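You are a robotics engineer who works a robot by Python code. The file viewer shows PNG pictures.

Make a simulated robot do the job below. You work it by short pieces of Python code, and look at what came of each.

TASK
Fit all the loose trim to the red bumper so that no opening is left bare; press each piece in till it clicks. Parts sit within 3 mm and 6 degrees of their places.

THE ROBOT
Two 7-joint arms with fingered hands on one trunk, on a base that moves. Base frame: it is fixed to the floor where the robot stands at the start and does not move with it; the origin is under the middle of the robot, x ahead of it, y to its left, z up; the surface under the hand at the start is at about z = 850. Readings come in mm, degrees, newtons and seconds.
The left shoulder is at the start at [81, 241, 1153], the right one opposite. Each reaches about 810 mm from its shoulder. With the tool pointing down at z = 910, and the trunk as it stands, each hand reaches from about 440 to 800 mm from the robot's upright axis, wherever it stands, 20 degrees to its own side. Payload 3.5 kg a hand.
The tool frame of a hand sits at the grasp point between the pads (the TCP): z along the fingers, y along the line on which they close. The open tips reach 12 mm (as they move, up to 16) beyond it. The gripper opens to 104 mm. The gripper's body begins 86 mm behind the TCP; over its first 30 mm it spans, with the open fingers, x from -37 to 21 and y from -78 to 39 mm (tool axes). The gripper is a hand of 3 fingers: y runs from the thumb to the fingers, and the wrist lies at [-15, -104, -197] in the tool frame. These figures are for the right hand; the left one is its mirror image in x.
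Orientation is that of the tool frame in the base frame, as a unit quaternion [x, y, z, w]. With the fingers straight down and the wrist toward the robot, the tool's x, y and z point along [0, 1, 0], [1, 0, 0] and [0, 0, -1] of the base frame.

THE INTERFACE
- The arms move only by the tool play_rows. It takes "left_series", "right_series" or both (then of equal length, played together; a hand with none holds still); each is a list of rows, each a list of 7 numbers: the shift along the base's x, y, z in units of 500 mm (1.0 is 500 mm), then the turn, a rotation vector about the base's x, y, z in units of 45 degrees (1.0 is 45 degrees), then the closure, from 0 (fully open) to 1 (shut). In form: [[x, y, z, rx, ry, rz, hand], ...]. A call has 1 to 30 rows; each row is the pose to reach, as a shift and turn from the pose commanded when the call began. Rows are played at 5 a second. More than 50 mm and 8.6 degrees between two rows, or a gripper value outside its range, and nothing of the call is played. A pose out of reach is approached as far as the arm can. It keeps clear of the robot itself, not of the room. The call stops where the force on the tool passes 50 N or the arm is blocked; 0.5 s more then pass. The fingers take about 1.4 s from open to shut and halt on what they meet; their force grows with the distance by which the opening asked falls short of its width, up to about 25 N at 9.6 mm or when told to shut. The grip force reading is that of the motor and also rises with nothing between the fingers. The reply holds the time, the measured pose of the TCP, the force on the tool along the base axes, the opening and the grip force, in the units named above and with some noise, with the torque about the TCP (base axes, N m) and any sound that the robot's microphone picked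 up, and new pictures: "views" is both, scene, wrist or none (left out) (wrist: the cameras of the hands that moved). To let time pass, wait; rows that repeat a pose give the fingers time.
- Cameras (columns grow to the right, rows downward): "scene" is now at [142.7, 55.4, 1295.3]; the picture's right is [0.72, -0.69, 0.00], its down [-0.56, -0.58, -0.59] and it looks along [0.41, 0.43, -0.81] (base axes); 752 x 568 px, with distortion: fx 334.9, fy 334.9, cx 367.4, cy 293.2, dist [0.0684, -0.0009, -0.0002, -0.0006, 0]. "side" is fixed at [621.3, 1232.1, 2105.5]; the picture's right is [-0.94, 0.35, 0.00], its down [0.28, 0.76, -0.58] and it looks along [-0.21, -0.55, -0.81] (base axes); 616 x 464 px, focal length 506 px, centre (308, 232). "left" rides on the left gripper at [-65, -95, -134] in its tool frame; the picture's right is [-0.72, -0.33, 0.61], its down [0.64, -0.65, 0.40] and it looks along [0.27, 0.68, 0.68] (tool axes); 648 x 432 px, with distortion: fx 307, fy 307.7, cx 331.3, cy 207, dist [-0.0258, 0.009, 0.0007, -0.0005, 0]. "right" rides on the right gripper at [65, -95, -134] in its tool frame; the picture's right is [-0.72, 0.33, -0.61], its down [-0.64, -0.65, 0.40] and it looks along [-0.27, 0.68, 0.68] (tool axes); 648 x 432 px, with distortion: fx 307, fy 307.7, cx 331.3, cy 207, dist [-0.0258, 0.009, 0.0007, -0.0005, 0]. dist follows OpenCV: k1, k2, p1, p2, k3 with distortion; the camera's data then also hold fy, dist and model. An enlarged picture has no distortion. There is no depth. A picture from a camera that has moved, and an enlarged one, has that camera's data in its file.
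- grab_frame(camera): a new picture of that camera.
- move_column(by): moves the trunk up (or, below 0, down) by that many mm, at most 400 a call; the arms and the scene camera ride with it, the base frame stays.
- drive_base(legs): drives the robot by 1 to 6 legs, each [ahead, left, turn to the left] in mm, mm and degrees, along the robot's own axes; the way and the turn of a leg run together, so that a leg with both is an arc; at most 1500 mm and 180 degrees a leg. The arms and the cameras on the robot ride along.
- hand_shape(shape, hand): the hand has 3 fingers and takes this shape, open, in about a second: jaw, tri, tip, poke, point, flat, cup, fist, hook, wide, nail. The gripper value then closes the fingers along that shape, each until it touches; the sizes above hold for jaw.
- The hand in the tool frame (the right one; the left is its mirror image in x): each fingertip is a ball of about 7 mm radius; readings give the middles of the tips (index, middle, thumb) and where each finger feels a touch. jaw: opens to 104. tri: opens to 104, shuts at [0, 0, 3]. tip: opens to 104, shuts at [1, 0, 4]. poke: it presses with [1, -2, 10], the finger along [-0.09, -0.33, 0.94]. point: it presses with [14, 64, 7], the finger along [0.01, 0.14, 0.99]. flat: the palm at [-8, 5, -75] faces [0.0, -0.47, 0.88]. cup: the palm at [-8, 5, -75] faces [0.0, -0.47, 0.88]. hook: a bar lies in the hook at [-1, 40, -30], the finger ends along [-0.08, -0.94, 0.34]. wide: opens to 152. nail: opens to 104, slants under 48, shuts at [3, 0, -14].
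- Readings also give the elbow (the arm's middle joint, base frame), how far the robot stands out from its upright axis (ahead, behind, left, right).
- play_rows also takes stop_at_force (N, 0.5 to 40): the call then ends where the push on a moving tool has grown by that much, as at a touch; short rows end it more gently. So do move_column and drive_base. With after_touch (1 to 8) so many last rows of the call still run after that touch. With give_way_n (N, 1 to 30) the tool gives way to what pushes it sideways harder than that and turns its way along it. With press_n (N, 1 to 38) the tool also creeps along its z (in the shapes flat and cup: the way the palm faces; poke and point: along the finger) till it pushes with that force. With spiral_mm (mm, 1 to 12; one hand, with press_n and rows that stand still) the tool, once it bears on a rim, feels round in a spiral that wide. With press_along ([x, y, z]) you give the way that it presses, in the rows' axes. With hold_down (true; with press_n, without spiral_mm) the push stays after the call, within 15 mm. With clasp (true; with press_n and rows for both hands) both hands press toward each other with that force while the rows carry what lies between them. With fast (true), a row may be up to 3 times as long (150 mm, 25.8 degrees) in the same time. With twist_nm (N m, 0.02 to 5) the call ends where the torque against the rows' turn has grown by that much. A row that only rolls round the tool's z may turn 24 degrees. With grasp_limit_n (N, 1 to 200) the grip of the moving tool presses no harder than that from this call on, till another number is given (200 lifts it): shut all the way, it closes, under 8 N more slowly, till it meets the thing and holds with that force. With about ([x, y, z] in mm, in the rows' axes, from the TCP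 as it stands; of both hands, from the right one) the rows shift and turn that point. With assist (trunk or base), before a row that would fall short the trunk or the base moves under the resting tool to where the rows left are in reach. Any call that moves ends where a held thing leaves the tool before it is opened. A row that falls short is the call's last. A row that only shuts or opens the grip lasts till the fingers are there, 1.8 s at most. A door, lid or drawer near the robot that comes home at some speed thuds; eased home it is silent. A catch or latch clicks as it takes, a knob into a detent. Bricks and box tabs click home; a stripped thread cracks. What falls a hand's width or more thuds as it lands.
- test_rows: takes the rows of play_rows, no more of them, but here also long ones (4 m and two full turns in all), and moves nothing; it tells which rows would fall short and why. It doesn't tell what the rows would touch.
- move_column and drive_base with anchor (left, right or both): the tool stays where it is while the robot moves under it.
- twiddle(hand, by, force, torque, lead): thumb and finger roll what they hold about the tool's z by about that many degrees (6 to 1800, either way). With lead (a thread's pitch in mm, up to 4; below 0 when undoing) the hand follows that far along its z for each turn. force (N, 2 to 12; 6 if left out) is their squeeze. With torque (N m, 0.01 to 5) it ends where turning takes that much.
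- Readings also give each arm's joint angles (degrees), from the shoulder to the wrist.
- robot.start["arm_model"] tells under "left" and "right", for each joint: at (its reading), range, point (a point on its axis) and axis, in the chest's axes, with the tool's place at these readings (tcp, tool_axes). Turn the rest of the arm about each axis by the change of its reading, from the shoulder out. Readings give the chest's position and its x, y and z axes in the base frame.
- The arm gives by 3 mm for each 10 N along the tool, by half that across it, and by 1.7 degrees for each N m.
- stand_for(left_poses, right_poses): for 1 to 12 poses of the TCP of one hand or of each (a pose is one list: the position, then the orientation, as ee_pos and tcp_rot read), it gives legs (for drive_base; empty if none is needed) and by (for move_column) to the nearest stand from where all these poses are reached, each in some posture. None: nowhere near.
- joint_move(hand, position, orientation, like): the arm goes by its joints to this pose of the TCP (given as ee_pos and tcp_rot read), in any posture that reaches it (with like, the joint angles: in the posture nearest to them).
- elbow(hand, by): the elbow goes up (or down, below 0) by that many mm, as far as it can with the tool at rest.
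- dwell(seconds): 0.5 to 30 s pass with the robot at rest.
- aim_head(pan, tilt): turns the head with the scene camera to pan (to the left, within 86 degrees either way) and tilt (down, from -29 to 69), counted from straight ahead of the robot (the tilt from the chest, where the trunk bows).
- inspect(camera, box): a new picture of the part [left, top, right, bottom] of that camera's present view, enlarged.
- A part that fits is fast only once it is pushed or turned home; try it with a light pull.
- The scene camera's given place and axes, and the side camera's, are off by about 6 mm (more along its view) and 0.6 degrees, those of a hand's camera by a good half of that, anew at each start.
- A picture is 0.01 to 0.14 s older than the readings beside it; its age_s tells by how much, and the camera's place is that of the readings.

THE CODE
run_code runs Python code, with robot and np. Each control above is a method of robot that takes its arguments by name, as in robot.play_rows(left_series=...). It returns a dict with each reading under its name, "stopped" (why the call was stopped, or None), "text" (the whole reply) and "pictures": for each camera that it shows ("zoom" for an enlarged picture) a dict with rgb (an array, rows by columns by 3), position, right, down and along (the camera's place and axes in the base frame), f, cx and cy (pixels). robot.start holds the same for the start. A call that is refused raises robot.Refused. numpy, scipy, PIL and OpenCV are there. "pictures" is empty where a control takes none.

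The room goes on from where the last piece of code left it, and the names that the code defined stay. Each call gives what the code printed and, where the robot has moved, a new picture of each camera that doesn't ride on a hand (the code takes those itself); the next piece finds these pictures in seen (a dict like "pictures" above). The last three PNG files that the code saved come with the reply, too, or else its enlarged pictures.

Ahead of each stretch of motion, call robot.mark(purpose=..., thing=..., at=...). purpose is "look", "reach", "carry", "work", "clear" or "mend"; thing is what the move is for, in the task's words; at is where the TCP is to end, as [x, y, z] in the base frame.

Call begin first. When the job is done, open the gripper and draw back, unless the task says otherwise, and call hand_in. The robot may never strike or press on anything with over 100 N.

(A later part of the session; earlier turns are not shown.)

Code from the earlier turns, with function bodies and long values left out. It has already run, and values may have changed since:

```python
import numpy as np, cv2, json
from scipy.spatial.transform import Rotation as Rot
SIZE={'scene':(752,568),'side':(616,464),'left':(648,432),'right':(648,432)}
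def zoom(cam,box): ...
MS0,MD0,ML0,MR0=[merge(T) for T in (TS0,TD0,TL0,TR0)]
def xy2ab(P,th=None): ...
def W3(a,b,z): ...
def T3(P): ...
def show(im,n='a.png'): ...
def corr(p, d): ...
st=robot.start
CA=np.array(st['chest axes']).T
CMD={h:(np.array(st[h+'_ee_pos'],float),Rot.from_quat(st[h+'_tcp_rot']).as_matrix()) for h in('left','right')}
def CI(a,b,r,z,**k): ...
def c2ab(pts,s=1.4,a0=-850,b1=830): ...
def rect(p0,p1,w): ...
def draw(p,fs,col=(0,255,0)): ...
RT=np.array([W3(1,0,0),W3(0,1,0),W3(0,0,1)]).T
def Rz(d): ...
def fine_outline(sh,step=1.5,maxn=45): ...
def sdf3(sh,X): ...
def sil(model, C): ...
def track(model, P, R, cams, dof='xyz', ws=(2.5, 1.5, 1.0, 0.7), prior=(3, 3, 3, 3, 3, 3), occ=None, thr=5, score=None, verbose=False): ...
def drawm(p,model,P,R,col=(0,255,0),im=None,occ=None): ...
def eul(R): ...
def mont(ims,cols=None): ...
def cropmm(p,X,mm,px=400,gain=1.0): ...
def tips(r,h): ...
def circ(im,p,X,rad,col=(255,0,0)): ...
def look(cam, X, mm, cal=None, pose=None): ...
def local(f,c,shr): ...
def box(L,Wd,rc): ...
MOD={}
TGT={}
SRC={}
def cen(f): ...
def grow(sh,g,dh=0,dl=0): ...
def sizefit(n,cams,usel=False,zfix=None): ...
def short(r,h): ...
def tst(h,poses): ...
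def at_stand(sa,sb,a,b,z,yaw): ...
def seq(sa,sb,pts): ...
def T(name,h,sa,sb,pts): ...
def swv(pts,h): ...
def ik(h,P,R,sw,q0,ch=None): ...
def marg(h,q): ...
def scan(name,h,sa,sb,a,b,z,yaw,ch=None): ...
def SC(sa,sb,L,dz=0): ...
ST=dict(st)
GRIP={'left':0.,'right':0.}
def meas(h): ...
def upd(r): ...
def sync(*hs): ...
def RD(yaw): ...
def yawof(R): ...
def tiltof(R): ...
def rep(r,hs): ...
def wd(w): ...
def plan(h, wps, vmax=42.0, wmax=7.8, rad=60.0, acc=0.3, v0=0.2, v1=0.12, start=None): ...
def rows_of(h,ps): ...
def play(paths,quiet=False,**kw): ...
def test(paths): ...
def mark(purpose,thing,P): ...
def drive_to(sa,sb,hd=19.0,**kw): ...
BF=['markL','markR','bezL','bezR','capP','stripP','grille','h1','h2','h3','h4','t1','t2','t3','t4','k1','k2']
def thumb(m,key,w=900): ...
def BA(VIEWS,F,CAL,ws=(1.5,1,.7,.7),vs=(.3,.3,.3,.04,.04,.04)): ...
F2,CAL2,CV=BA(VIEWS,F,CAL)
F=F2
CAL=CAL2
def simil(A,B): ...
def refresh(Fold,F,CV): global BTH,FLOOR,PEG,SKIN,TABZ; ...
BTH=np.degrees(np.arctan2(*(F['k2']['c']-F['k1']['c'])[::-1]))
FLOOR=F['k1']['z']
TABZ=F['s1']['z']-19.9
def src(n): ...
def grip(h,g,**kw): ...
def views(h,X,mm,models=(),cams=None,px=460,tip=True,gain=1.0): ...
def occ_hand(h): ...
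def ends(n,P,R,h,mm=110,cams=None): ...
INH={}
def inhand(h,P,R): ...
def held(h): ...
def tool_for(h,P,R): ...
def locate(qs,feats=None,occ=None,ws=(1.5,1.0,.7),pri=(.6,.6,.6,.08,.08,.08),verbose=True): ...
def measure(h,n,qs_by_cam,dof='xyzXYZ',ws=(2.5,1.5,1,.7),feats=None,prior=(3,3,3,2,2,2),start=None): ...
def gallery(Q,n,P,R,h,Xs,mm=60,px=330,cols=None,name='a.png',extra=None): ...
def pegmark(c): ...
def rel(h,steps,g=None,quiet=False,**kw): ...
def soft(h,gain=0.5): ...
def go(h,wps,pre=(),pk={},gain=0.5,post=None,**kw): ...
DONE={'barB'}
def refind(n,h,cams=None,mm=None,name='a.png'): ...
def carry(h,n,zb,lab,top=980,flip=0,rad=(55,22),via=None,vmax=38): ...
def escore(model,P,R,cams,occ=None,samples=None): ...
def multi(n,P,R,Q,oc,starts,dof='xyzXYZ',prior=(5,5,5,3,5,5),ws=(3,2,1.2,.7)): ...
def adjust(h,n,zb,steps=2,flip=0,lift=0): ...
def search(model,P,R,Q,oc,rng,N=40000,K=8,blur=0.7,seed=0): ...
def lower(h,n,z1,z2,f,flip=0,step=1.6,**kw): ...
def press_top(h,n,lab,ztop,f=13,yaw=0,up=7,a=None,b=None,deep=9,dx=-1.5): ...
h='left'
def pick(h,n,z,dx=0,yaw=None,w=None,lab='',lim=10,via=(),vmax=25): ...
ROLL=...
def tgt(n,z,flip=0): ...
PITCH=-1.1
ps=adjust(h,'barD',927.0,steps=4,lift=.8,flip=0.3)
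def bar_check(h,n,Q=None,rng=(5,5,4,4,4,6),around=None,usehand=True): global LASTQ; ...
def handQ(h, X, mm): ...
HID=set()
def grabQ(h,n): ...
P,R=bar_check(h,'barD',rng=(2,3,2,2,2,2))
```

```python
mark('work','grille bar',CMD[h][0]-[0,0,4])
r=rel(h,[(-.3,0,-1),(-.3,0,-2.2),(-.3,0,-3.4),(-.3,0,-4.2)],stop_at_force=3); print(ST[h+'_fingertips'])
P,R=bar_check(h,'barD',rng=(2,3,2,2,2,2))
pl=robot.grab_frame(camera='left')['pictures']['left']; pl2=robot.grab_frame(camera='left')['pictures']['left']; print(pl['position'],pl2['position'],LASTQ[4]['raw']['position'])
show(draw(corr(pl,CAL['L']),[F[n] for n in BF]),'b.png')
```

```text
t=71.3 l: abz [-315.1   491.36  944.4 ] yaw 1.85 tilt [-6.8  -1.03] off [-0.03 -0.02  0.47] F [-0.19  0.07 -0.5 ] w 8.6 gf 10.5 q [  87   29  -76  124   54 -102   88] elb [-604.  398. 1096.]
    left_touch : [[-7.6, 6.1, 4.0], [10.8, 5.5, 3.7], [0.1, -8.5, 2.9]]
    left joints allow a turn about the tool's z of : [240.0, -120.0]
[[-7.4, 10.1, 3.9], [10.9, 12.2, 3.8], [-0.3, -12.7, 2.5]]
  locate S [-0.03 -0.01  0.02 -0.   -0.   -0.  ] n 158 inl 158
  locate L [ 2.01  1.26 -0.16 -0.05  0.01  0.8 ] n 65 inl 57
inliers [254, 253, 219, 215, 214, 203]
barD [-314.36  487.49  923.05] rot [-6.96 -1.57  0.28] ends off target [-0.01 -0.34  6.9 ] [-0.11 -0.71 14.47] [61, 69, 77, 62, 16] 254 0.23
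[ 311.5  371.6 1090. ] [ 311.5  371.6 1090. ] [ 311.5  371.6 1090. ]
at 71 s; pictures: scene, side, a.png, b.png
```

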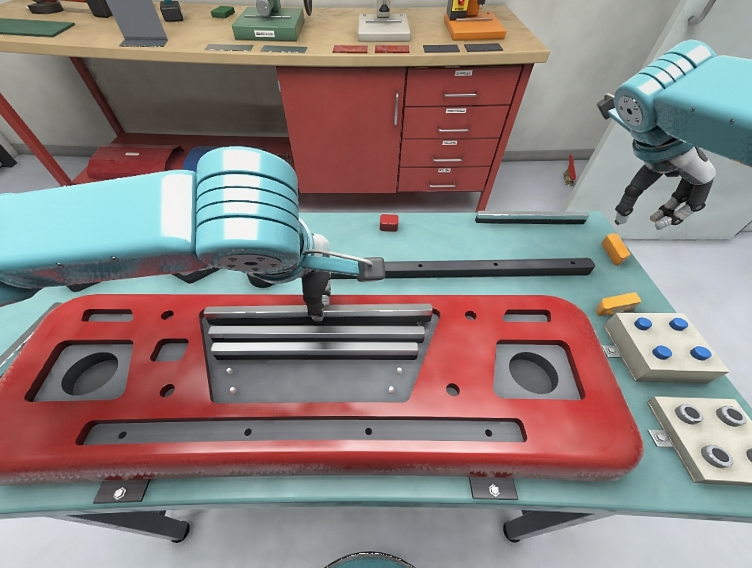

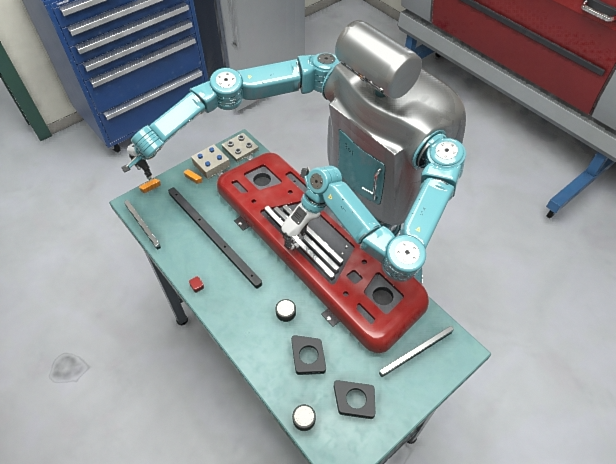

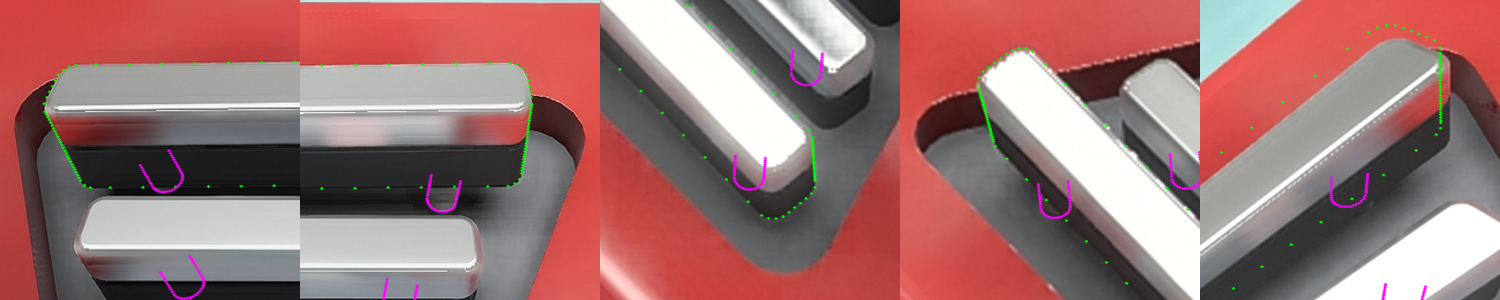

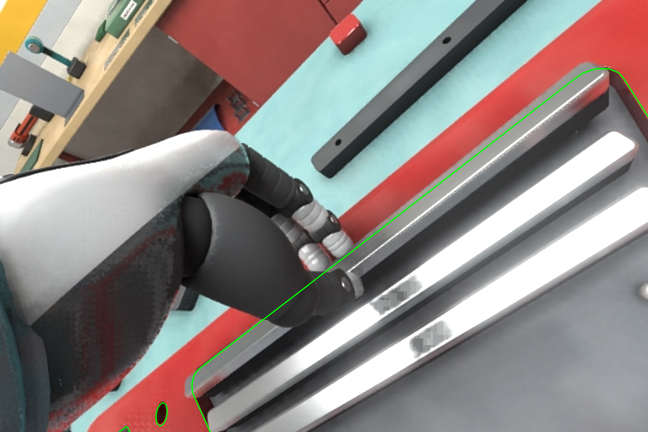

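```python
def level(h,n,P,R,zend,fix,f=3,steps=5):
    # one end is on its peg: shift the free end over its own peg, then swing it down
    L=MOD[n][0]['V'][1,0]-14; e=[P+R@[s_*L,0,0] for s_ in(-1,1)]; e.sort(key=lambda X:T3(X)[0]); s_=-1 if fix==0 else 1
    piv=e[fix]; free=T3(e[1-fix]); t0=TGT[n]+Rz(BTH)@[-s_*L,0,0]; db=t0[1]-free[1]
    dyaw=np.degrees(db/(2*L))*(-s_); dp=np.degrees((free[2]-zend)/(2*L))*(-s_); dz=zend-piv[2]
    P0,R0=CMD[h]; Pm=meas(h)[0]; ps=[]
    for t in np.r_[0.1,np.arange(2,steps+1)/steps]:
        Q_=Rot.from_rotvec(RT[:,1]*np.radians(dp*t)).as_matrix()@Rz(dyaw); ps.append((P0+(Q_@(Pm-piv)-(Pm-piv))+[0,0,dz*t],Q_@R0,GRIP[h]))
    print('yaw',round(dyaw,2),'pitch',round(dp,2)); return play({h:ps},stop_at_force=f)
mark('work','grille bar',CMD[h][0]-[0,0,4])
r=level(h,'barD',P,R,919.2,0); print(ST[h+'_fingertips'])
def grabQ(h,n,hand=False):
    P,R=held(h); qe=ends(n,P,R,h,mm=120); L=MOD[n][0]['V'][1,0]-14; Xs=[P+R@[s_*L,0,3] for s_ in(-1,1)]; oc=occ_hand(h)
    Xs.sort(key=lambda X:T3(X)[0])
    Q=locate(qe[:2],occ=oc,verbose=False,feats=[f for f in BF if f not in HID],pri=(.2,.2,.2,.03,.03,.03))+[dict(q,**{k:CV[1][k] for k in('position','right','down','along')}) for q in qe[2:]]
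    return Q+(locate([look(h,Xs[0 if h=='right' else 1],130)],occ=oc) if hand else [])
P,R=bar_check(h,'barD',rng=(2,3,2,2,2,2))
```

```text
yaw 0.15 pitch 1.59
t=72.6 l: abz [-314.3   492.14  939.3 ] yaw 1.83 tilt [-6.95  0.15] off [ 0.14  0.41 -0.76] F [-0.25  0.51 -0.4 ] w 8.6 gf 9.4 q [  87   28  -77  123   53 -103   88] elb [-600.  398. 1096.]
    left_touch : [[-6.5, 5.4, 4.4], [10.3, 5.6, 4.5], [-0.6, -7.4, 2.6]]
    left joints allow a turn about the tool's z of : [240.0, -120.0]
[[-7.4, 10.1, 3.9], [10.9, 12.2, 3.8], [-0.3, -12.7, 2.5]]
inliers [241, 240, 240, 240, 239, 237]
barD [-314.38  487.92  918.04] rot [-10.29  -0.31   0.39] ends off target [-0.08 -0.17  4.93] [-0.08 -0.02  6.41] [67, 62, 78, 62] 241 0.23
at 73 s; pictures: scene, side, a.png
```

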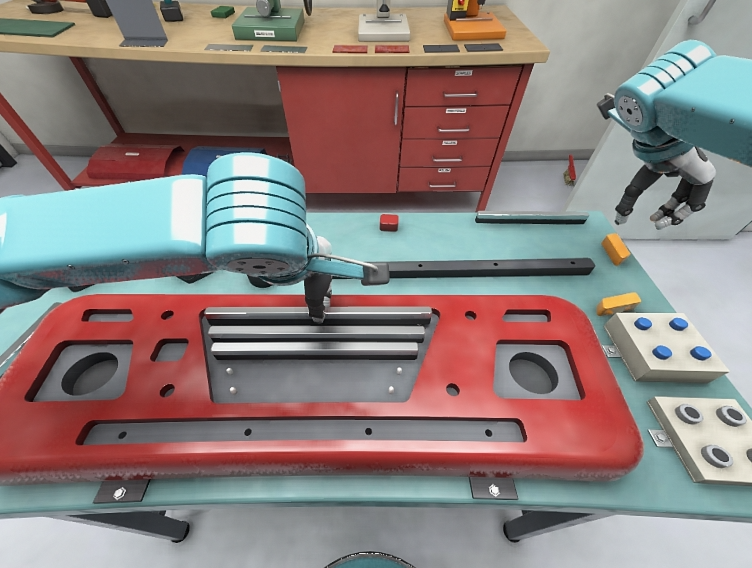

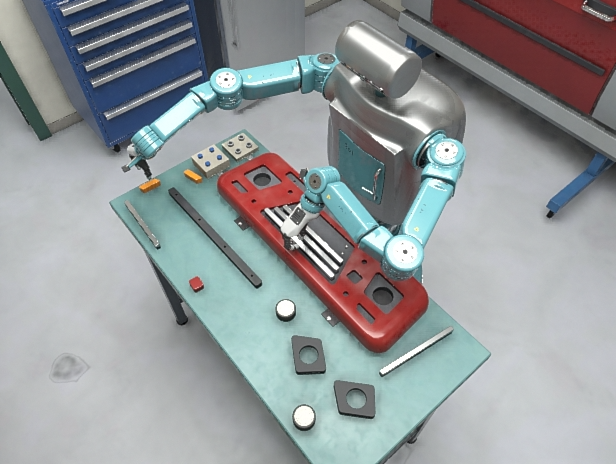

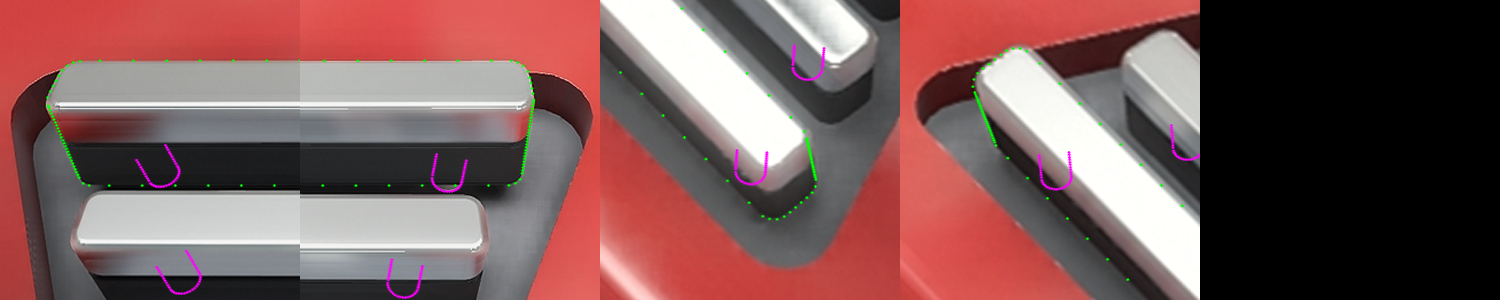

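```python
r=rel(h,[(0,0,0)],g=wd(16))
ROLL=0;PITCH=0
P,R=bar_check(h,'barD',around=tgt('barD',915),rng=(2,3,4,9,2,2))
if T3(P)[2]<915 and abs(eul(R)[0])<3:
    r=press_top(h,'barD','grille bar',935.7)
    P,R=bar_check(h,'barD',around=tgt('barD',913),rng=(1,1,1.5,2,1,1))
```

```text
t=73.6 l: abz [-314.27  492.23  939.3 ] yaw 1.83 tilt [-6.95  0.15] off [ 0.17  0.51 -0.76] F [-0.23 -0.66 -0.4 ] w 13.9 gf 0.2 q [  87   28  -77  123   53 -103   88] elb [-600.  398. 1096.]
    left_mean force : [0.09, -0.02, -0.44]
    left_touch : [None, None, [-1.7, -16.3, 7.6]]
    right_mean force : [-0.09, -0.15, 0.09]
    left joints allow a turn about the tool's z of : [240.0, -120.0]
inliers [256, 256, 256, 256, 255, 240]
barD [-314.33  488.19  917.57] rot [-2.65 -0.37  0.39] ends off target [-0.03  0.1   4.33] [-0.04  0.24  6.09] [69, 68, 73, 63] 256 0.24
at 74 s; pictures: scene, side, a.png
```

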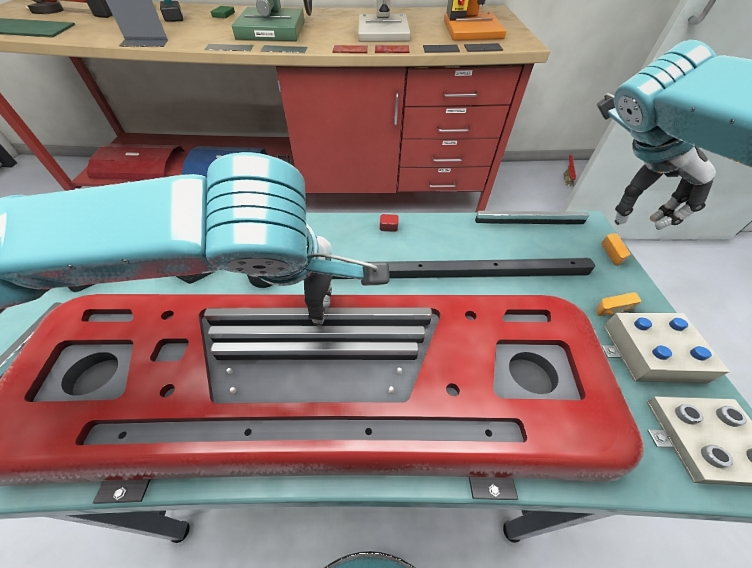

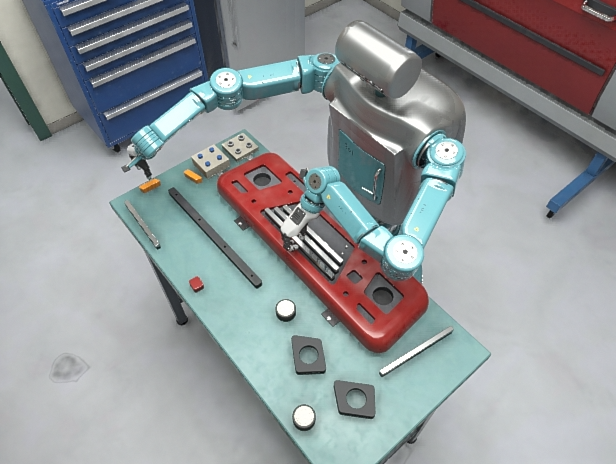

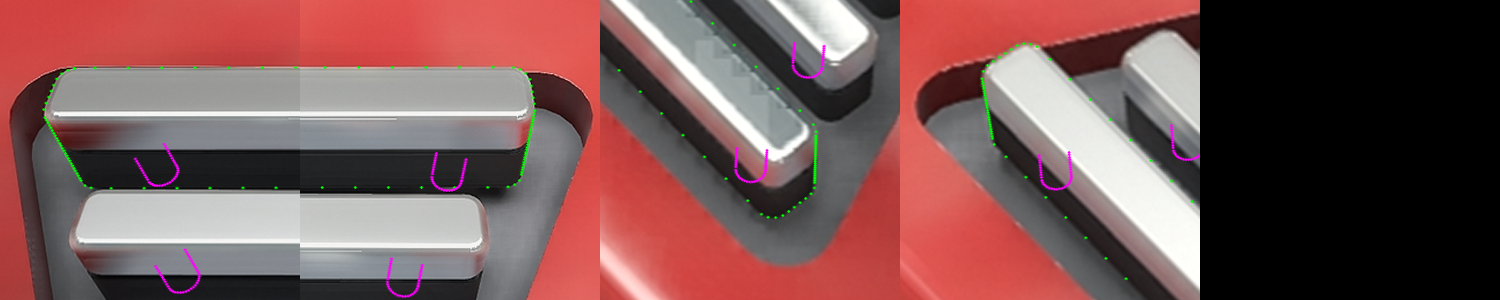

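```python
mark('clear','grille bar',CMD[h][0]+[0,0,12])
r=rel(h,[(0,-1.2,1.5),(0,-2.3,3.5),(0,-2.5,7),(0,-2.5,12)])
P,R=bar_check(h,'barD',around=tgt('barD',915),rng=(2,3,4,6,2,2))
if T3(P)[2]<915 and abs(eul(R)[0])<3:
    r=press_top(h,'barD','grille bar',935.7)
    P,R=bar_check(h,'barD',around=tgt('barD',913),rng=(1,1,1.5,2,1,1))
```

```text
t=74.9 l: abz [-313.36  488.43  951.7 ] yaw 1.83 tilt [-7.11  0.17] off [ 1.08 -0.8  -0.36] F [-0.66 -0.09 -0.4 ] w 15.1 gf 0.1 q [  91   28  -79  124   57 -102   90] elb [-604.  399. 1114.]
    left joints allow a turn about the tool's z of : [240.0, -120.0]
inliers [246, 246, 246, 245, 245, 245]
barD [-314.31  488.28  913.76] rot [-0.04 -0.01  0.35] ends off target [-0.02  0.29  1.38] [-0.02  0.25  1.41] [69, 62, 81, 60] 246 0.2
t=77.9 l: abz [-313.21  490.39  942.2 ] yaw -0.04 tilt [ 0.57 -0.01] off [-0.41  2.37  4.2 ] F [-1.44  1.34  9.1 ] w 0.0 gf 6.8 q [  90   30  -83  129   47 -100   93] elb [-605.  397. 1105.]
    left_touch : [None, [7.7, -1.5, 9.5], None]
    left joints allow a turn about the tool's z of : [250.0, -80.0]
    heard : snap
inliers [239, 238, 238, 238, 238, 238]
barD [-314.25  487.95  912.59] rot [-0.13 -0.    0.36] ends off target [ 0.05 -0.07  0.21] [ 0.05 -0.07  0.23] [46, 48, 79, 68] 239 0.16
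at 78 s; pictures: scene, side, a.png
```

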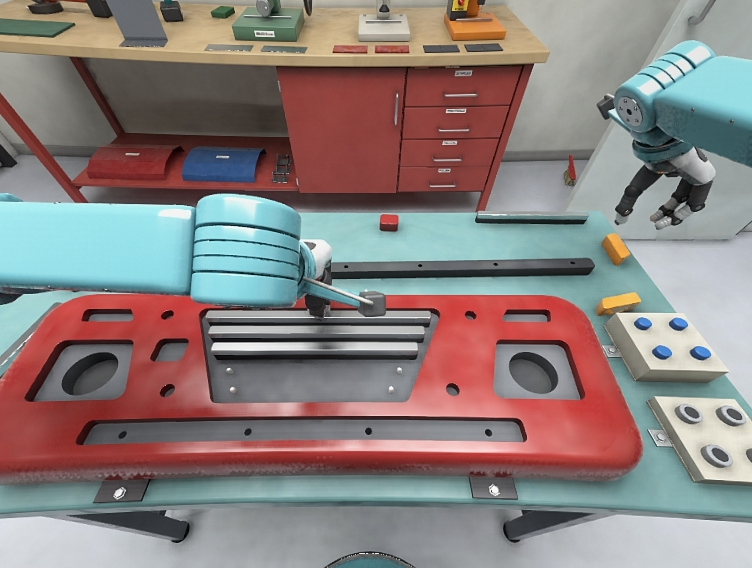

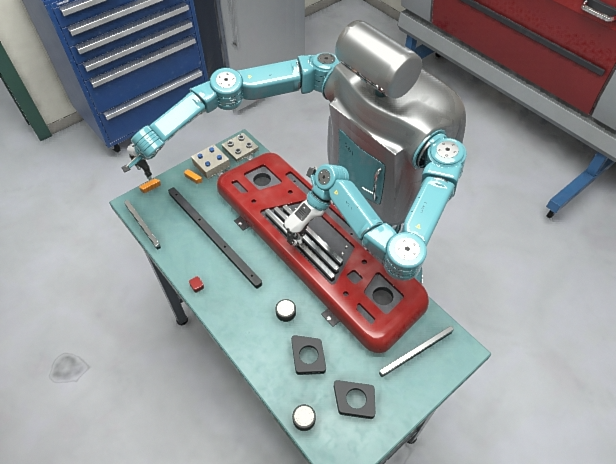

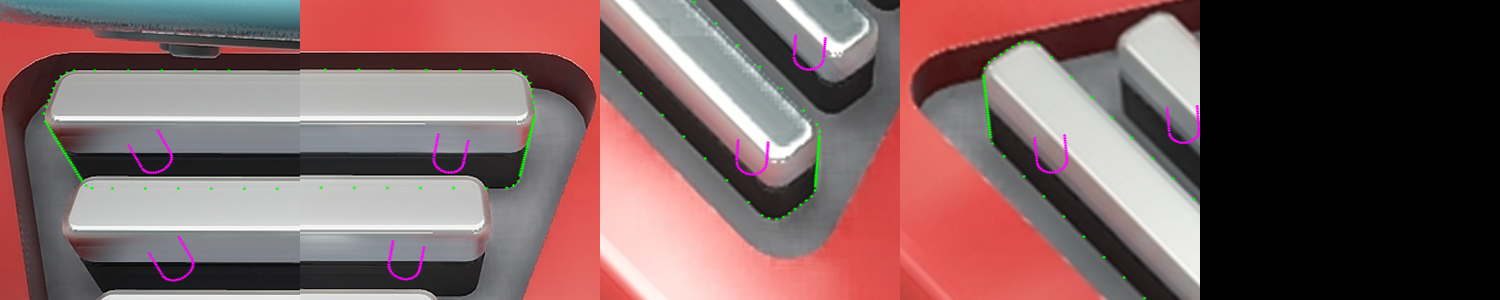

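```python
DONE.add('barD')
SRC['mk2']=refind('mk2','right',mm=90)
X,th=src('mk2'); soft('right',.5)
Pt=W3(X[0],X[1],874.1)
pr=plan('right',[(Pt+[0,0,25],RD(th),wd(34)),(Pt,RD(th),wd(32))],vmax=14,v0=.3,v1=.2,rad=10)
pl=plan('left',[(CMD['left'][0]+[0,0,55],None,None),(W3(-650,540,1010),RD(0),wd(80))],rad=35)
if test({'left':pl,'right':pr}):
    mark('reach','amber marker',Pt); r=play({'left':pl,'right':pr})
    h='right'; r=grip(h,1.0,grasp_limit_n=12); p,r_=SRC['mk2']; Pt,Rt=CMD[h]; INH[h]=(Rt.T@(p-Pt),Rt.T@r_)
```

```text
refind mk2 [206.32 695.3  852.5 ] -91.22 {'n': [148, 140, 23], 'inl': 249, 'err': 0.29, 'moved': array([ 0.22, -0.15,  0.  ,  0.  ,  0.  ,  0.51])}
Traceback (most recent call last):
  File "code73", line 8, in <module>
    if test({'left':pl,'right':pr}):
       ~~~~^^^^^^^^^^^^^^^^^^^^^^^^
  File "code25", line 71, in test
    r=robot.test_rows(**{h+'_series':rows_of(h,p[:30]) for h,p in paths.items()})
Refused: give rows for one hand, or as many for the one as for the other
at 78 s; pictures: a.png
```

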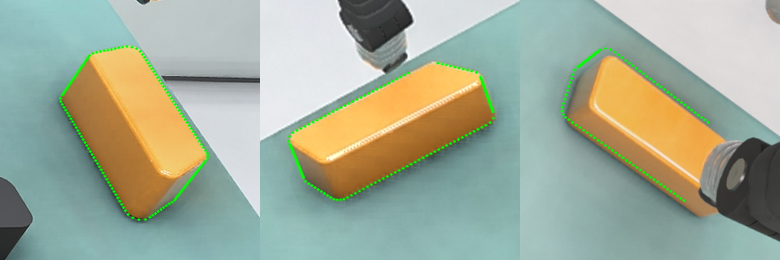

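```python
def test(paths):
    n=min(30,max(len(p) for p in paths.values()))
    r=robot.test_rows(**{h+'_series':rows_of(h,(list(p)+[p[-1]]*n)[:n]) for h,p in paths.items()})
    for h in paths:
        if short(r,h)!='ok': print('test',h,len(paths[h]),short(r,h)[:330])
    return all(short(r,h)=='ok' for h in paths)
qs=views('right',meas('right')[0]-[0,0,4],95,px=480)
```

```text
at 78 s; pictures: a.png
```

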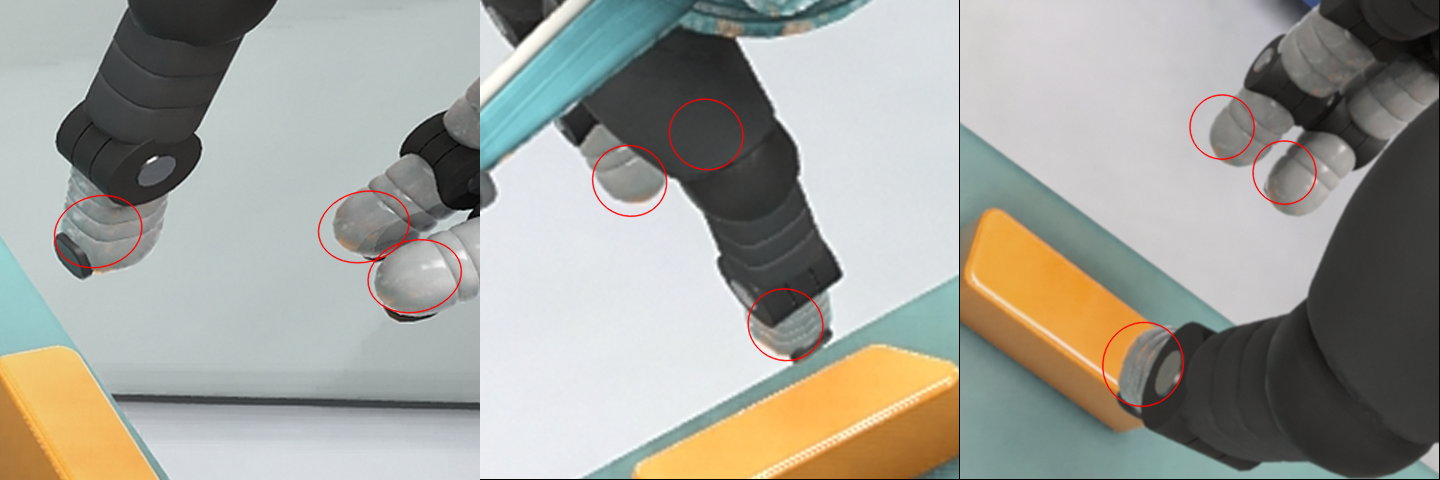

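```python
for hh in('right','left'):
    p=robot.grab_frame(camera=hh)['pictures'][hh]; Pt,Rt=meas(hh); print(hh,Rt.T@(p['position']-Pt),(Rt.T@np.array([p['right'],p['down'],p['along']]).T).T.round(3).tolist())
for p,hh in((MR0,'right'),(ML0,'left')):
    Pt=np.array(st[hh+'_ee_pos']);Rt=Rot.from_quat(st[hh+'_tcp_rot']).as_matrix(); print(hh,Rt.T@(p['position']-Pt),(Rt.T@np.array([p['right'],p['down'],p['along']]).T).T.round(3).tolist())
print(CAL)
```

```text
right [  63.56  -96.11 -134.22] [[-0.719, 0.328, -0.612], [-0.641, -0.653, 0.403], [-0.267, 0.682, 0.681]]
left [ -64.16  -94.82 -134.54] [[-0.72, -0.327, 0.612], [0.64, -0.654, 0.404], [0.267, 0.682, 0.68]]
right [  67.4  -95.9 -135.9] [[-0.718, 0.326, -0.615], [-0.642, -0.653, 0.403], [-0.27, 0.684, 0.678]]
left [ -64.69  -95.49 -132.87] [[-0.718, -0.325, 0.615], [0.642, -0.651, 0.405], [0.269, 0.686, 0.676]]
{'S': array([-4.67, -5.07, -0.45, -0.13, -0.29, -0.21]), 'D': array([  2.29,  -1.79, -10.49,   0.17,  -0.07,  -0.17]), 'L': array([ 0.78, -1.76,  0.95, -0.31,  0.24,  0.27]), 'R': array([ 2.66,  1.65,  3.6 , -0.27, -0.25,  0.09])}
at 78 s; pictures: none, as the robot has not moved
```

```python
SRC['mk2']=(W3(206.2,695.4,TABZ),RT@Rz(-91.6))
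X,th=src('mk2'); Pt=W3(X[0],X[1],874.1)
pr=plan('right',[(Pt+[0,0,25],RD(th),wd(34)),(Pt,RD(th),wd(32))],vmax=10,v0=.3,v1=.2,rad=10)
if test({'left':pl,'right':pr}):
    mark('reach','amber marker',Pt); r=play({'left':pl,'right':pr})
    h='right'; r=grip(h,1.0,grasp_limit_n=12); p,r_=SRC['mk2']; Pt,Rt=CMD[h]; INH[h]=(Rt.T@(p-Pt),Rt.T@r_)
for a_ in [('lampA put','right',-42,418,925,y) for y in(-60,-30,0,30,60,90)]+[('lampB put','left',-586,414,925,y) for y in(-30,-60,-90)]+[('bez2 pick','right',-575,664,873,-31),('cap','right',-208,775,873,-5),('cap put','right',-498,439,935,0)]:
    scan(a_[0]+str(a_[5]),a_[1],-505,45,*a_[2:],ch=dict(p=np.array([61.2,0,1155.6]),R=CA))
```

```text
t=81.0 l: abz [-651.74  539.58 1009.  ] yaw -0.04 tilt [ 0.07 -0.09] off [-1.74 -0.42 -1.  ] F [-0.33 -0.95 -0.3 ] w 71.3 gf 0.1 q [ 88  83 -65 114  75 -70  31] elb [-776.  188. 1150.]
t=81.0 r: abz [206.66 695.4  873.4 ] yaw -91.39 tilt [-0.15 -0.21] off [ 0.46  0.   -0.7 ] F [-0.56  0.51 -0.1 ] w 33.4 gf 0.0 q [  96   27 -104   35   65  -86  104] elb [ 113.  410. 1120.]
    left joints allow a turn about the tool's z of : [170.0, -160.0]
    right joints allow a turn about the tool's z of : [0.0, -130.0]
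t=82.3 r: abz [206.57 695.44 873.4 ] yaw -91.39 tilt [-0.15 -0.21] off [ 0.37  0.04 -0.7 ] F [ 0.07  0.19 -0.8 ] w 17.4 gf 12.0 q [  96   27 -104   35   65  -86  104] elb [ 113.  410. 1120.]
    left_mean force : [0.07, 0.13, 0.05]
    right_mean force : [-0.13, 0.01, 0.19]
    right_touch : [[6.5, 9.9, 2.8], [-9.5, 7.7, 4.0], [0.5, -10.0, 2.8]]
    right joints allow a turn about the tool's z of : [0.0, -130.0]
tips [[5.7, 15.5, 4.8], [-10.6, 13.6, 4.6], [1.0, -16.5, 4.0]]
lampA put-60 r (60, 80) (60, array([  -2.,   64.,   18.,  137.,   36., -111.,   82.]), array([  83., -516., 1027.]))
lampA put-30 r (20, 80) (60, array([-24.,  61.,  43., 137.,  46., -87.,  51.]), array([  25., -513., 1033.]))
lampA put0 r (10, 70) (60, array([-33.,  59.,  53., 129.,  68., -72.,  13.]), array([   3., -511., 1041.]))
lampA put30 r (20, 70) (60, array([-29.,  63.,  52., 116.,  91., -73., -26.]), array([  20., -519., 1050.]))
lampA put60 r (30, 80) (60, array([-14.,  69.,  38., 102., 105., -86., -58.]), array([  63., -528., 1058.]))
lampA put90 r (50, 130) (60, array([  15.,   72.,    9.,   90.,  109., -103.,  -84.]), array([ 117., -528., 1064.]))
lampB put-30 l ('NO', 0, array([  57.,   34.,  -56.,  146.,   39., -102.,   53.])) None
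lampB put-60 l (20, 130) (60, array([ 55.,  41., -49., 139.,  60., -84.,  19.]), array([268., 421., 996.]))
lampB put-90 l (30, 130) (60, array([ 59.,  40., -49., 127.,  82., -81., -16.]), array([ 279.,  417., 1006.]))
bez2 pick-31 r (60, 120) (60, array([ 80., -23., -65.,  36.,  16., -89.,  84.]), array([ 337., -100., 1074.]))
cap-5     r (0, 130) (60, array([ 79.,  26., -57.,  48.,  46., -59.,  24.]), array([ 349., -352., 1066.]))
cap put0  r (90, 130) (90, array([  92.,   14.,  -88.,  129.,   48., -109.,  107.]), array([ 377., -287., 1110.]))
at 82 s; pictures: scene, side
```

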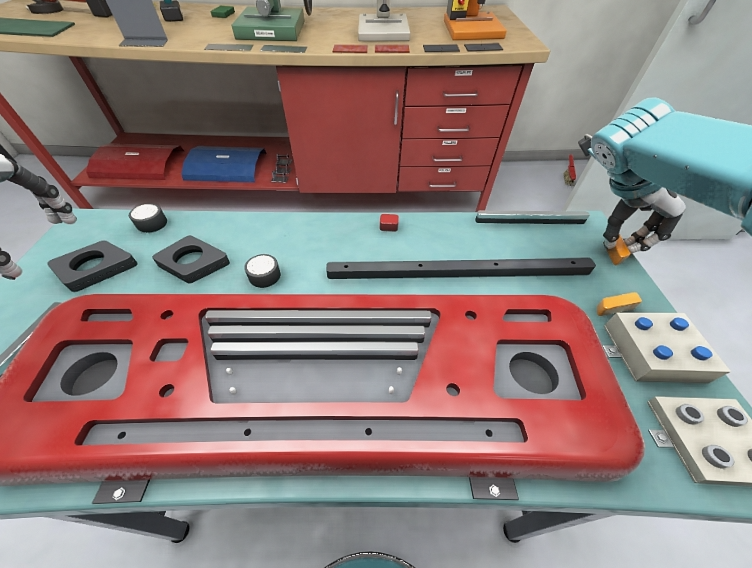

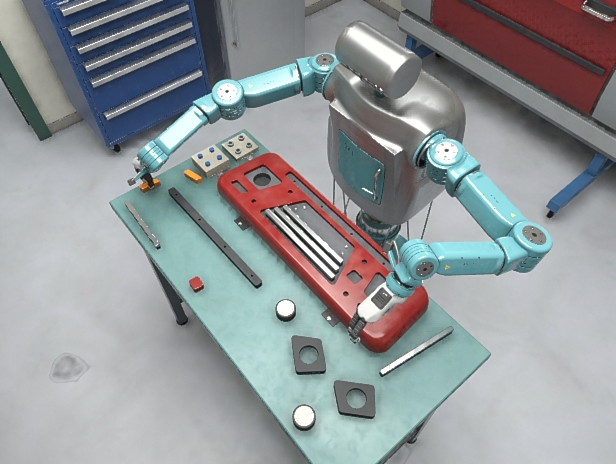

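```python
ROLL=0;PITCH=0
Ph,Rh=tool_for(h,*tgt('mk2',928)); mark('carry','amber marker',Ph)
sa,sb=xy2ab(np.array(ST['robot x, y, heading'][:2]))
Pv=Ph-W3(-515-sa,45-sb,0); Pv[2]=985
P0,R0=CMD[h]
r=go(h,[(np.r_[P0[:2],975],R0),(Pv,Rh)],pk=dict(rad=70))
if r and not r['stopped']:
    r=drive_to(-515,45); rep(r,['left','right'])
```

```text
t=86.6 r: abz [-323.96  490.49  985.1 ] yaw 0.38 tilt [0. 0.] off [-1.25  0.11  0.1 ] F [-0.31  0.32 -1.6 ] w 15.4 gf 12.1 q [112   0 -95 104  65 -92 105] elb [ -35.  420. 1210.]
    right_touch : [[5.5, 10.0, 2.2], [-10.9, 8.4, 3.6], [-0.1, -11.0, 3.9]]
    right joints allow a turn about the tool's z of : [70.0, -180.0]
stand [-514.06   44.38] 19.3 None
t=88.8 l: abz [-924.69  539.65 1010.  ] yaw -0.04 tilt [0.09 0.07] off [0. 0. 0.] F [ 0.    0.32 -0.1 ] w 81.9 gf 0.1 q [ 87  83 -66 114  74 -69  32] elb [-1054.   186.  1154.]
t=88.8 r: abz [-596.6   490.24  984.7 ] yaw 0.12 tilt [0. 0.] off [0. 0. 0.] F [-0.15  0.48  0.5 ] w 15.3 gf 11.7 q [112   0 -95 104  65 -92 105] elb [-306.  420. 1212.]
    right_touch : [[6.3, 10.2, 3.0], [-11.0, 8.8, 3.8], [0.1, -10.6, 3.2]]
at 89 s; pictures: scene, side
```

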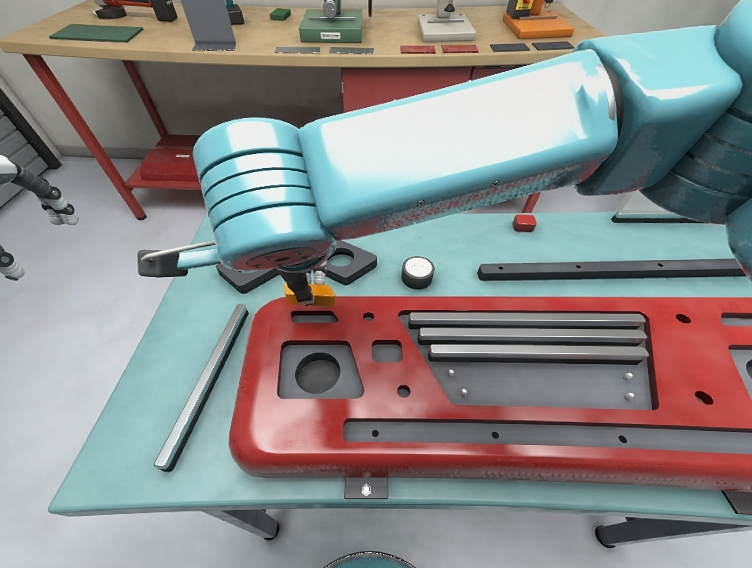

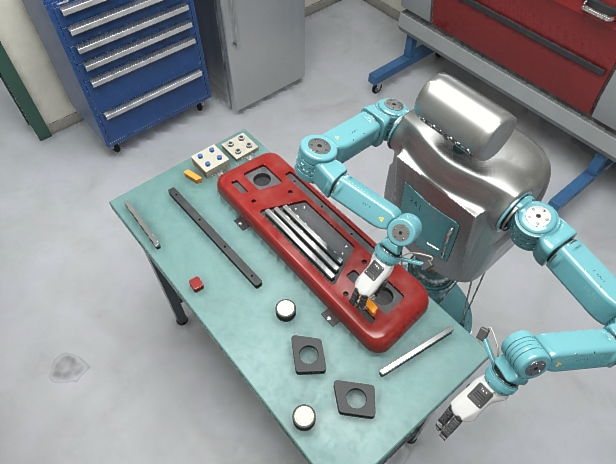

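```python
def tagz(z,key):
    z={k:(np.array(v) if isinstance(v,list) else v) for k,v in z.items()}; q=corr(z,CAL[key]); q['key']=key; q['raw']={k:z[k] for k in('position','right','down','along')}; return q
SOFF=np.zeros(6)
def sceneloc(h=None):
    qs=[tagz(zoom('scene',b),'S') for b in([0,270,270,474],[250,270,520,474],[482,270,752,474])]
    out=locate(qs,feats=[f for f in BF if f not in HID],occ=occ_hand(h) if h else None,ws=(2.5,1.5,1,.7),pri=(1,1,1,.1,.1,.1)); return out
def setpose(q,ref): return dict(q,**{k:ref[k] for k in('position','right','down','along')})
def partQ(h,X,mm,hand=True):
    oc=occ_hand(h); s=sceneloc(h); Q=[setpose(look('scene',X,mm),s[0]),setpose(look('side',X,mm),CV[1])]
    if hand:
        p=robot.grab_frame(camera=h)['pictures'][h]; qs=[look(h,X,mm,pose=p),tagz(zoom(h,[0,100,498,432] if h=='right' else [150,100,648,432]),h[0].upper())]
        Q.append(locate(qs,feats=[f for f in BF if f not in HID],occ=oc,ws=(4,2.5,1.5,.8),pri=(1.2,1.2,1.2,.12,.12,.12))[0])
    return Q
def part_check(h,n,mm=90,rng=(4,4,3,5,5,6),Q=None,use=(0,1,2),around=None,dof='xyzXYZ',ring=None,hand=True,px=440):
    global LASTQ
    P,R=around or held(h); hz=MOD[n][0]['z1']/2; Q=Q or partQ(h,P+R@[0,0,hz],mm,hand); LASTQ=Q; oc=occ_hand(h); Qu=[Q[i] for i in use if i<len(Q)]
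    P,R,info=multi(n,P,R,Qu,oc,[np.zeros(6)]+search(MOD[n],P,R,Qu,oc,rng,K=5,N=20000),dof=dof,ws=(1.5,1,.7),prior=(3,3,3,3,3,3)); INH[h]=inhand(h,P,R)
    print(n,T3(P),'rot',eul(R),'off target',T3(P)-TGT[n],info['n'],info['inl'],info['err'],'in hand',INH[h][0])
    def ex(c):
        if ring: c['rgb'][:]=draw(c,[F[k] for k in ring],(255,0,255))
    gallery(Q,n,P,R,h,[P+R@[0,0,hz]]*len(Q),mm=mm,px=px,extra=ex); return P,R
P,R=part_check(h,'mk2',use=(0,1),ring=['markL'],hand=False)
```

```text
locate S [ 0.3   0.29  0.17  0.03 -0.01  0.  ] n 1052 inl 1051
inliers [154, 154, 153, 153, 153, 152]
mk2 [-597.07  490.41  963.37] rot [ 1.06  0.99 -2.2 ] off target [ 1.13 -1.85 51.  ] [96, 61] 154 0.26 in hand [ 0.47  0.17 21.33]
at 89 s; pictures: a.png
```

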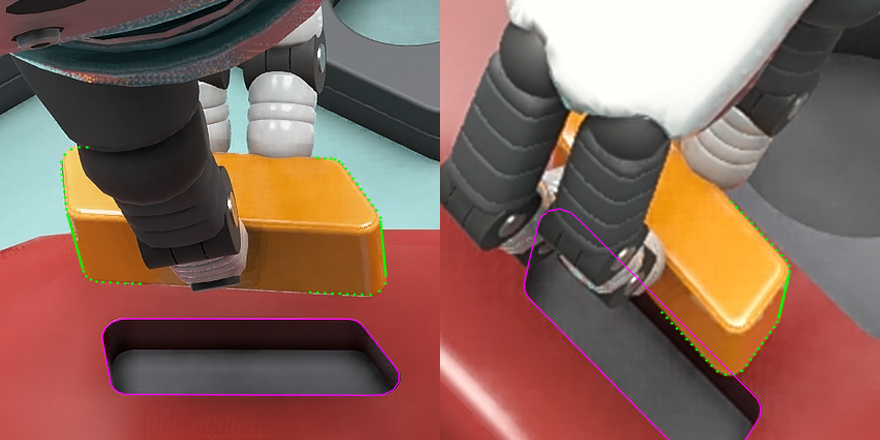

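```python
def down_to(h,n,zb,lab,flip=0,vmax=16):
    sync(h); P1,R1=tool_for(h,*tgt(n,zb,flip)); mark('carry',lab,P1)
    return go(h,[(P1+[0,0,6],R1),(P1,R1)],pk=dict(vmax=vmax,v0=.3,v1=.12,rad=5),gain=0)
r=down_to(h,'mk2',926.5,'amber marker')
P,R=part_check(h,'mk2',use=(0,1),ring=['markL'],rng=(2,2,2,3,3,3))
```

```text
t=90.1 r: abz [-598.98  492.54  947.7 ] yaw 2.76 tilt [-1.01 -0.76] off [-0.89  0.04 -0.13] F [ 0.16 -0.16 -0.9 ] w 15.3 gf 12.0 q [108   0 -98 103  61 -88 103] elb [-307.  427. 1190.]
    right_touch : [[6.2, 9.4, 3.0], [-11.0, 9.3, 3.9], [-0.2, -9.9, 2.6]]
    right joints allow a turn about the tool's z of : [70.0, -170.0]
  locate S [ 0.19  0.23  0.14  0.02 -0.01  0.  ] n 1002 inl 995
  locate R [ 1.23  0.06 -0.78 -0.04 -0.16 -0.14] n 212 inl 206
inliers [143, 142, 142, 142, 142, 141]
mk2 [-598.29  491.48  926.44] rot [-1.48  0.89  0.37] off target [-0.09 -0.78 14.07] [96, 59] 143 0.33 in hand [-0.37 -0.71 21.29]
at 90 s; pictures: scene, side, a.png
```

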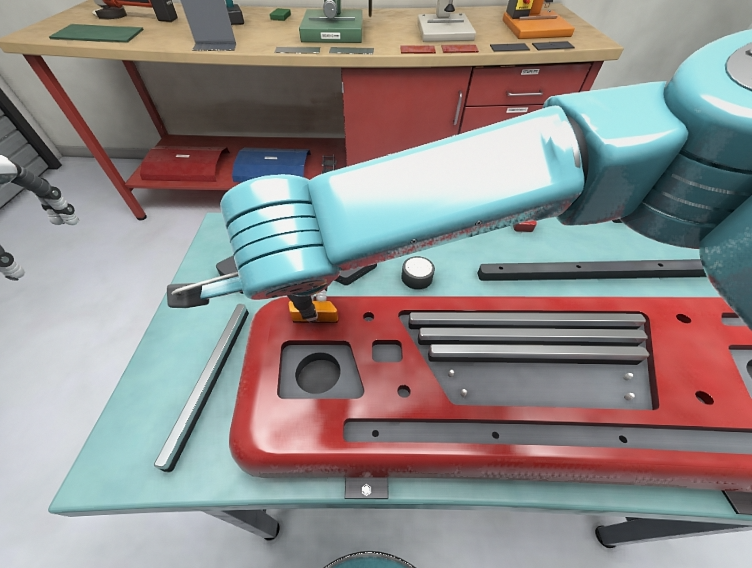

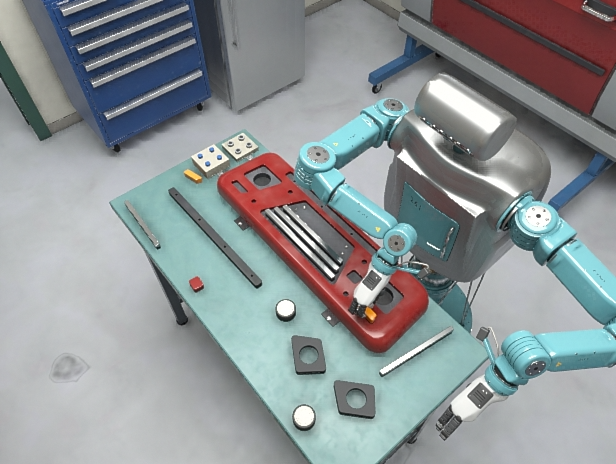

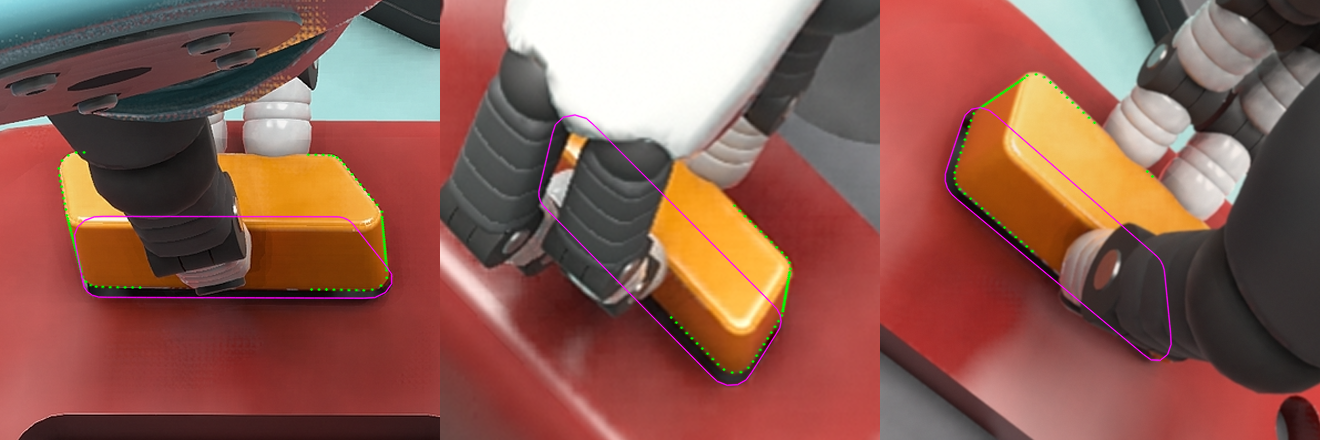

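```python
mark('work','amber marker',tool_for(h,*tgt('mk2',FLOOR))[0])
r=lower(h,'mk2',926.0,912.0,4,step=2.0); print('bottom',held(h)[0][2],ST[h+'_fingertips'])
```

```text
STOPPED: stopped in row 8 (right hand): the force on the tool changed by as much as was asked; the commanded pose now lies on the row's line, as far along as the tool got
t=92.1 r: abz [-598.88  492.83  941.4 ] yaw 2.77 tilt [ 0.32 -1.76] off [0. 0. 0.] F [-1.18 -0.97 -0.1 ] w 15.8 gf 12.1 q [108  -1 -99 103  60 -89 104] elb [-310.  425. 1189.]
    right_touch : [[6.6, 9.0, 2.6], [-11.1, 7.4, 4.1], [-0.5, -10.3, 2.8]]
    right joints allow a turn about the tool's z of : [70.0, -170.0]
    stopped in row 8 (right hand) : the force on the tool changed by as much as was asked; the commanded pose now lies on the row's line, as far along as the tool got
bottom 920.1324761092566 [[5.8, 14.4, 3.8], [-11.0, 13.1, 4.5], [0.0, -15.3, 3.0]]
at 92 s; pictures: scene, side
```

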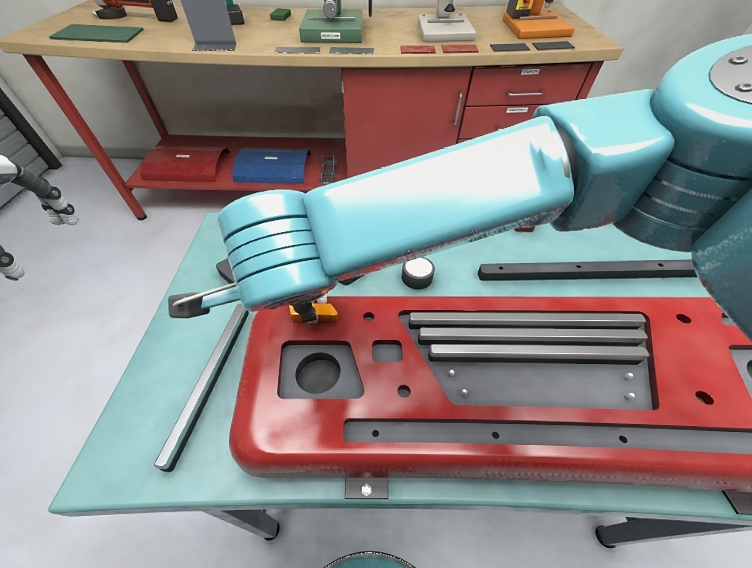

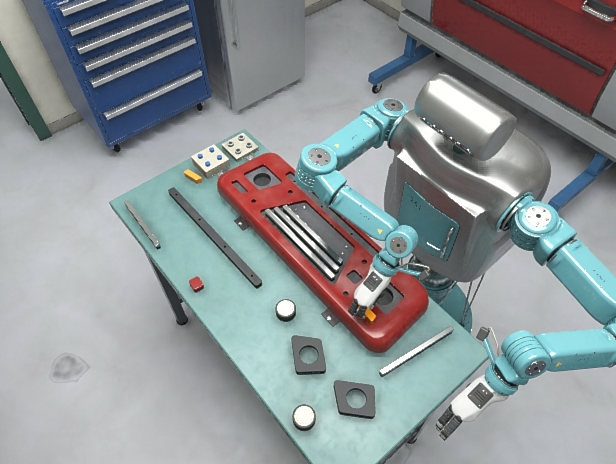

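```python
P,R=part_check(h,'mk2',ring=['markL'],rng=(3,3,4,10,8,4))
```

```text
locate S [ 0.17  0.2   0.16  0.02 -0.01 -0.  ] n 970 inl 957
  locate R [ 1.43  1.26 -1.19  0.01 -0.11 -0.05] n 201 inl 191
inliers [161, 161, 161, 161, 160, 158]
mk2 [-598.55  492.32  921.28] rot [ 0.26  1.21 -0.11] off target [-0.36  0.06  8.91] [88, 59, 63] 161 0.35 in hand [ 0.32 -0.6  20.12]
at 92 s; pictures: a.png
```

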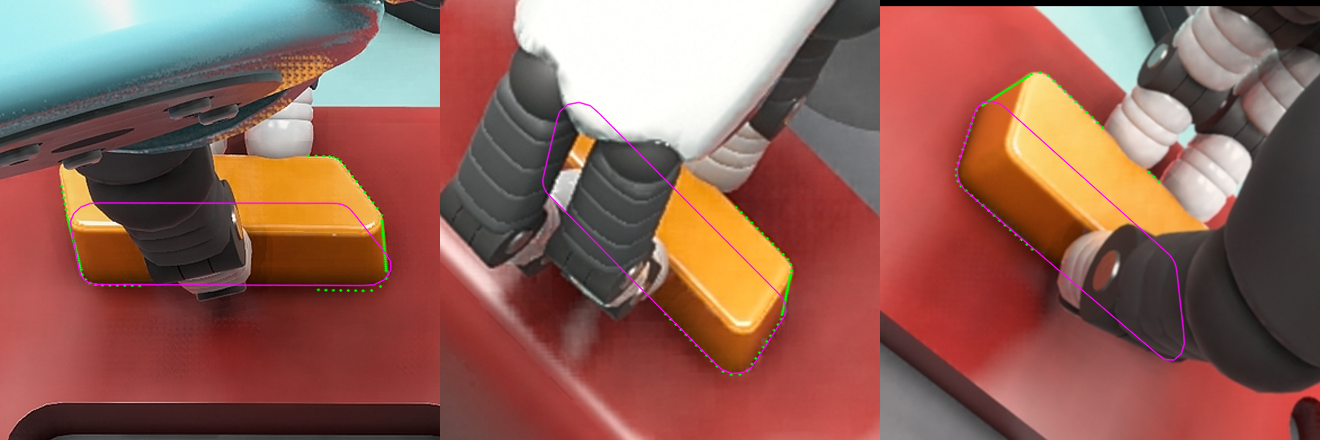

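```python
r=rel(h,[(.4,0,-.5)]+[(.4,0,-z) for z in np.arange(2,13.1,1.8)],stop_at_force=9); print('bottom',held(h)[0][2],ST[h+'_fingertips'])
P,R=part_check(h,'mk2',ring=['markL'],rng=(2,2,4,5,5,2))
```

```text
STOPPED: stopped in row 8 (right hand): the force on the tool changed by as much as was asked; the commanded pose now lies on the row's line, as far along as the tool got
t=94.4 r: abz [-599.01  492.76  934.9 ] yaw 2.76 tilt [ 0.16 -1.74] off [0. 0. 0.] F [-0.79  0.17  1.3 ] w 15.8 gf 12.0 q [ 107   -1 -100  103   58  -89  104] elb [-315.  424. 1181.]
    right_touch : [[7.5, 8.9, 2.8], [-11.2, 8.2, 3.6], [0.2, -11.1, 2.8]]
    right joints allow a turn about the tool's z of : [70.0, -170.0]
    stopped in row 8 (right hand) : the force on the tool changed by as much as was asked; the commanded pose now lies on the row's line, as far along as the tool got
bottom 914.7786745125378 [[5.8, 14.4, 3.8], [-11.0, 13.1, 4.5], [0.0, -15.3, 3.0]]
  locate S [ 0.27  0.27  0.15  0.02 -0.01  0.01] n 951 inl 944
  locate R [ 0.38  0.53 -1.12 -0.02 -0.14 -0.12] n 197 inl 191
inliers [116, 114, 113, 109, 108, 105]
mk2 [-597.7   495.84  917.4 ] rot [11.21 -1.13 -1.8 ] off target [0.49 3.58 5.03] [62, 45, 63] 116 0.62 in hand [-0.91  2.98 17.54]
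at 94 s; pictures: scene, side, a.png
```

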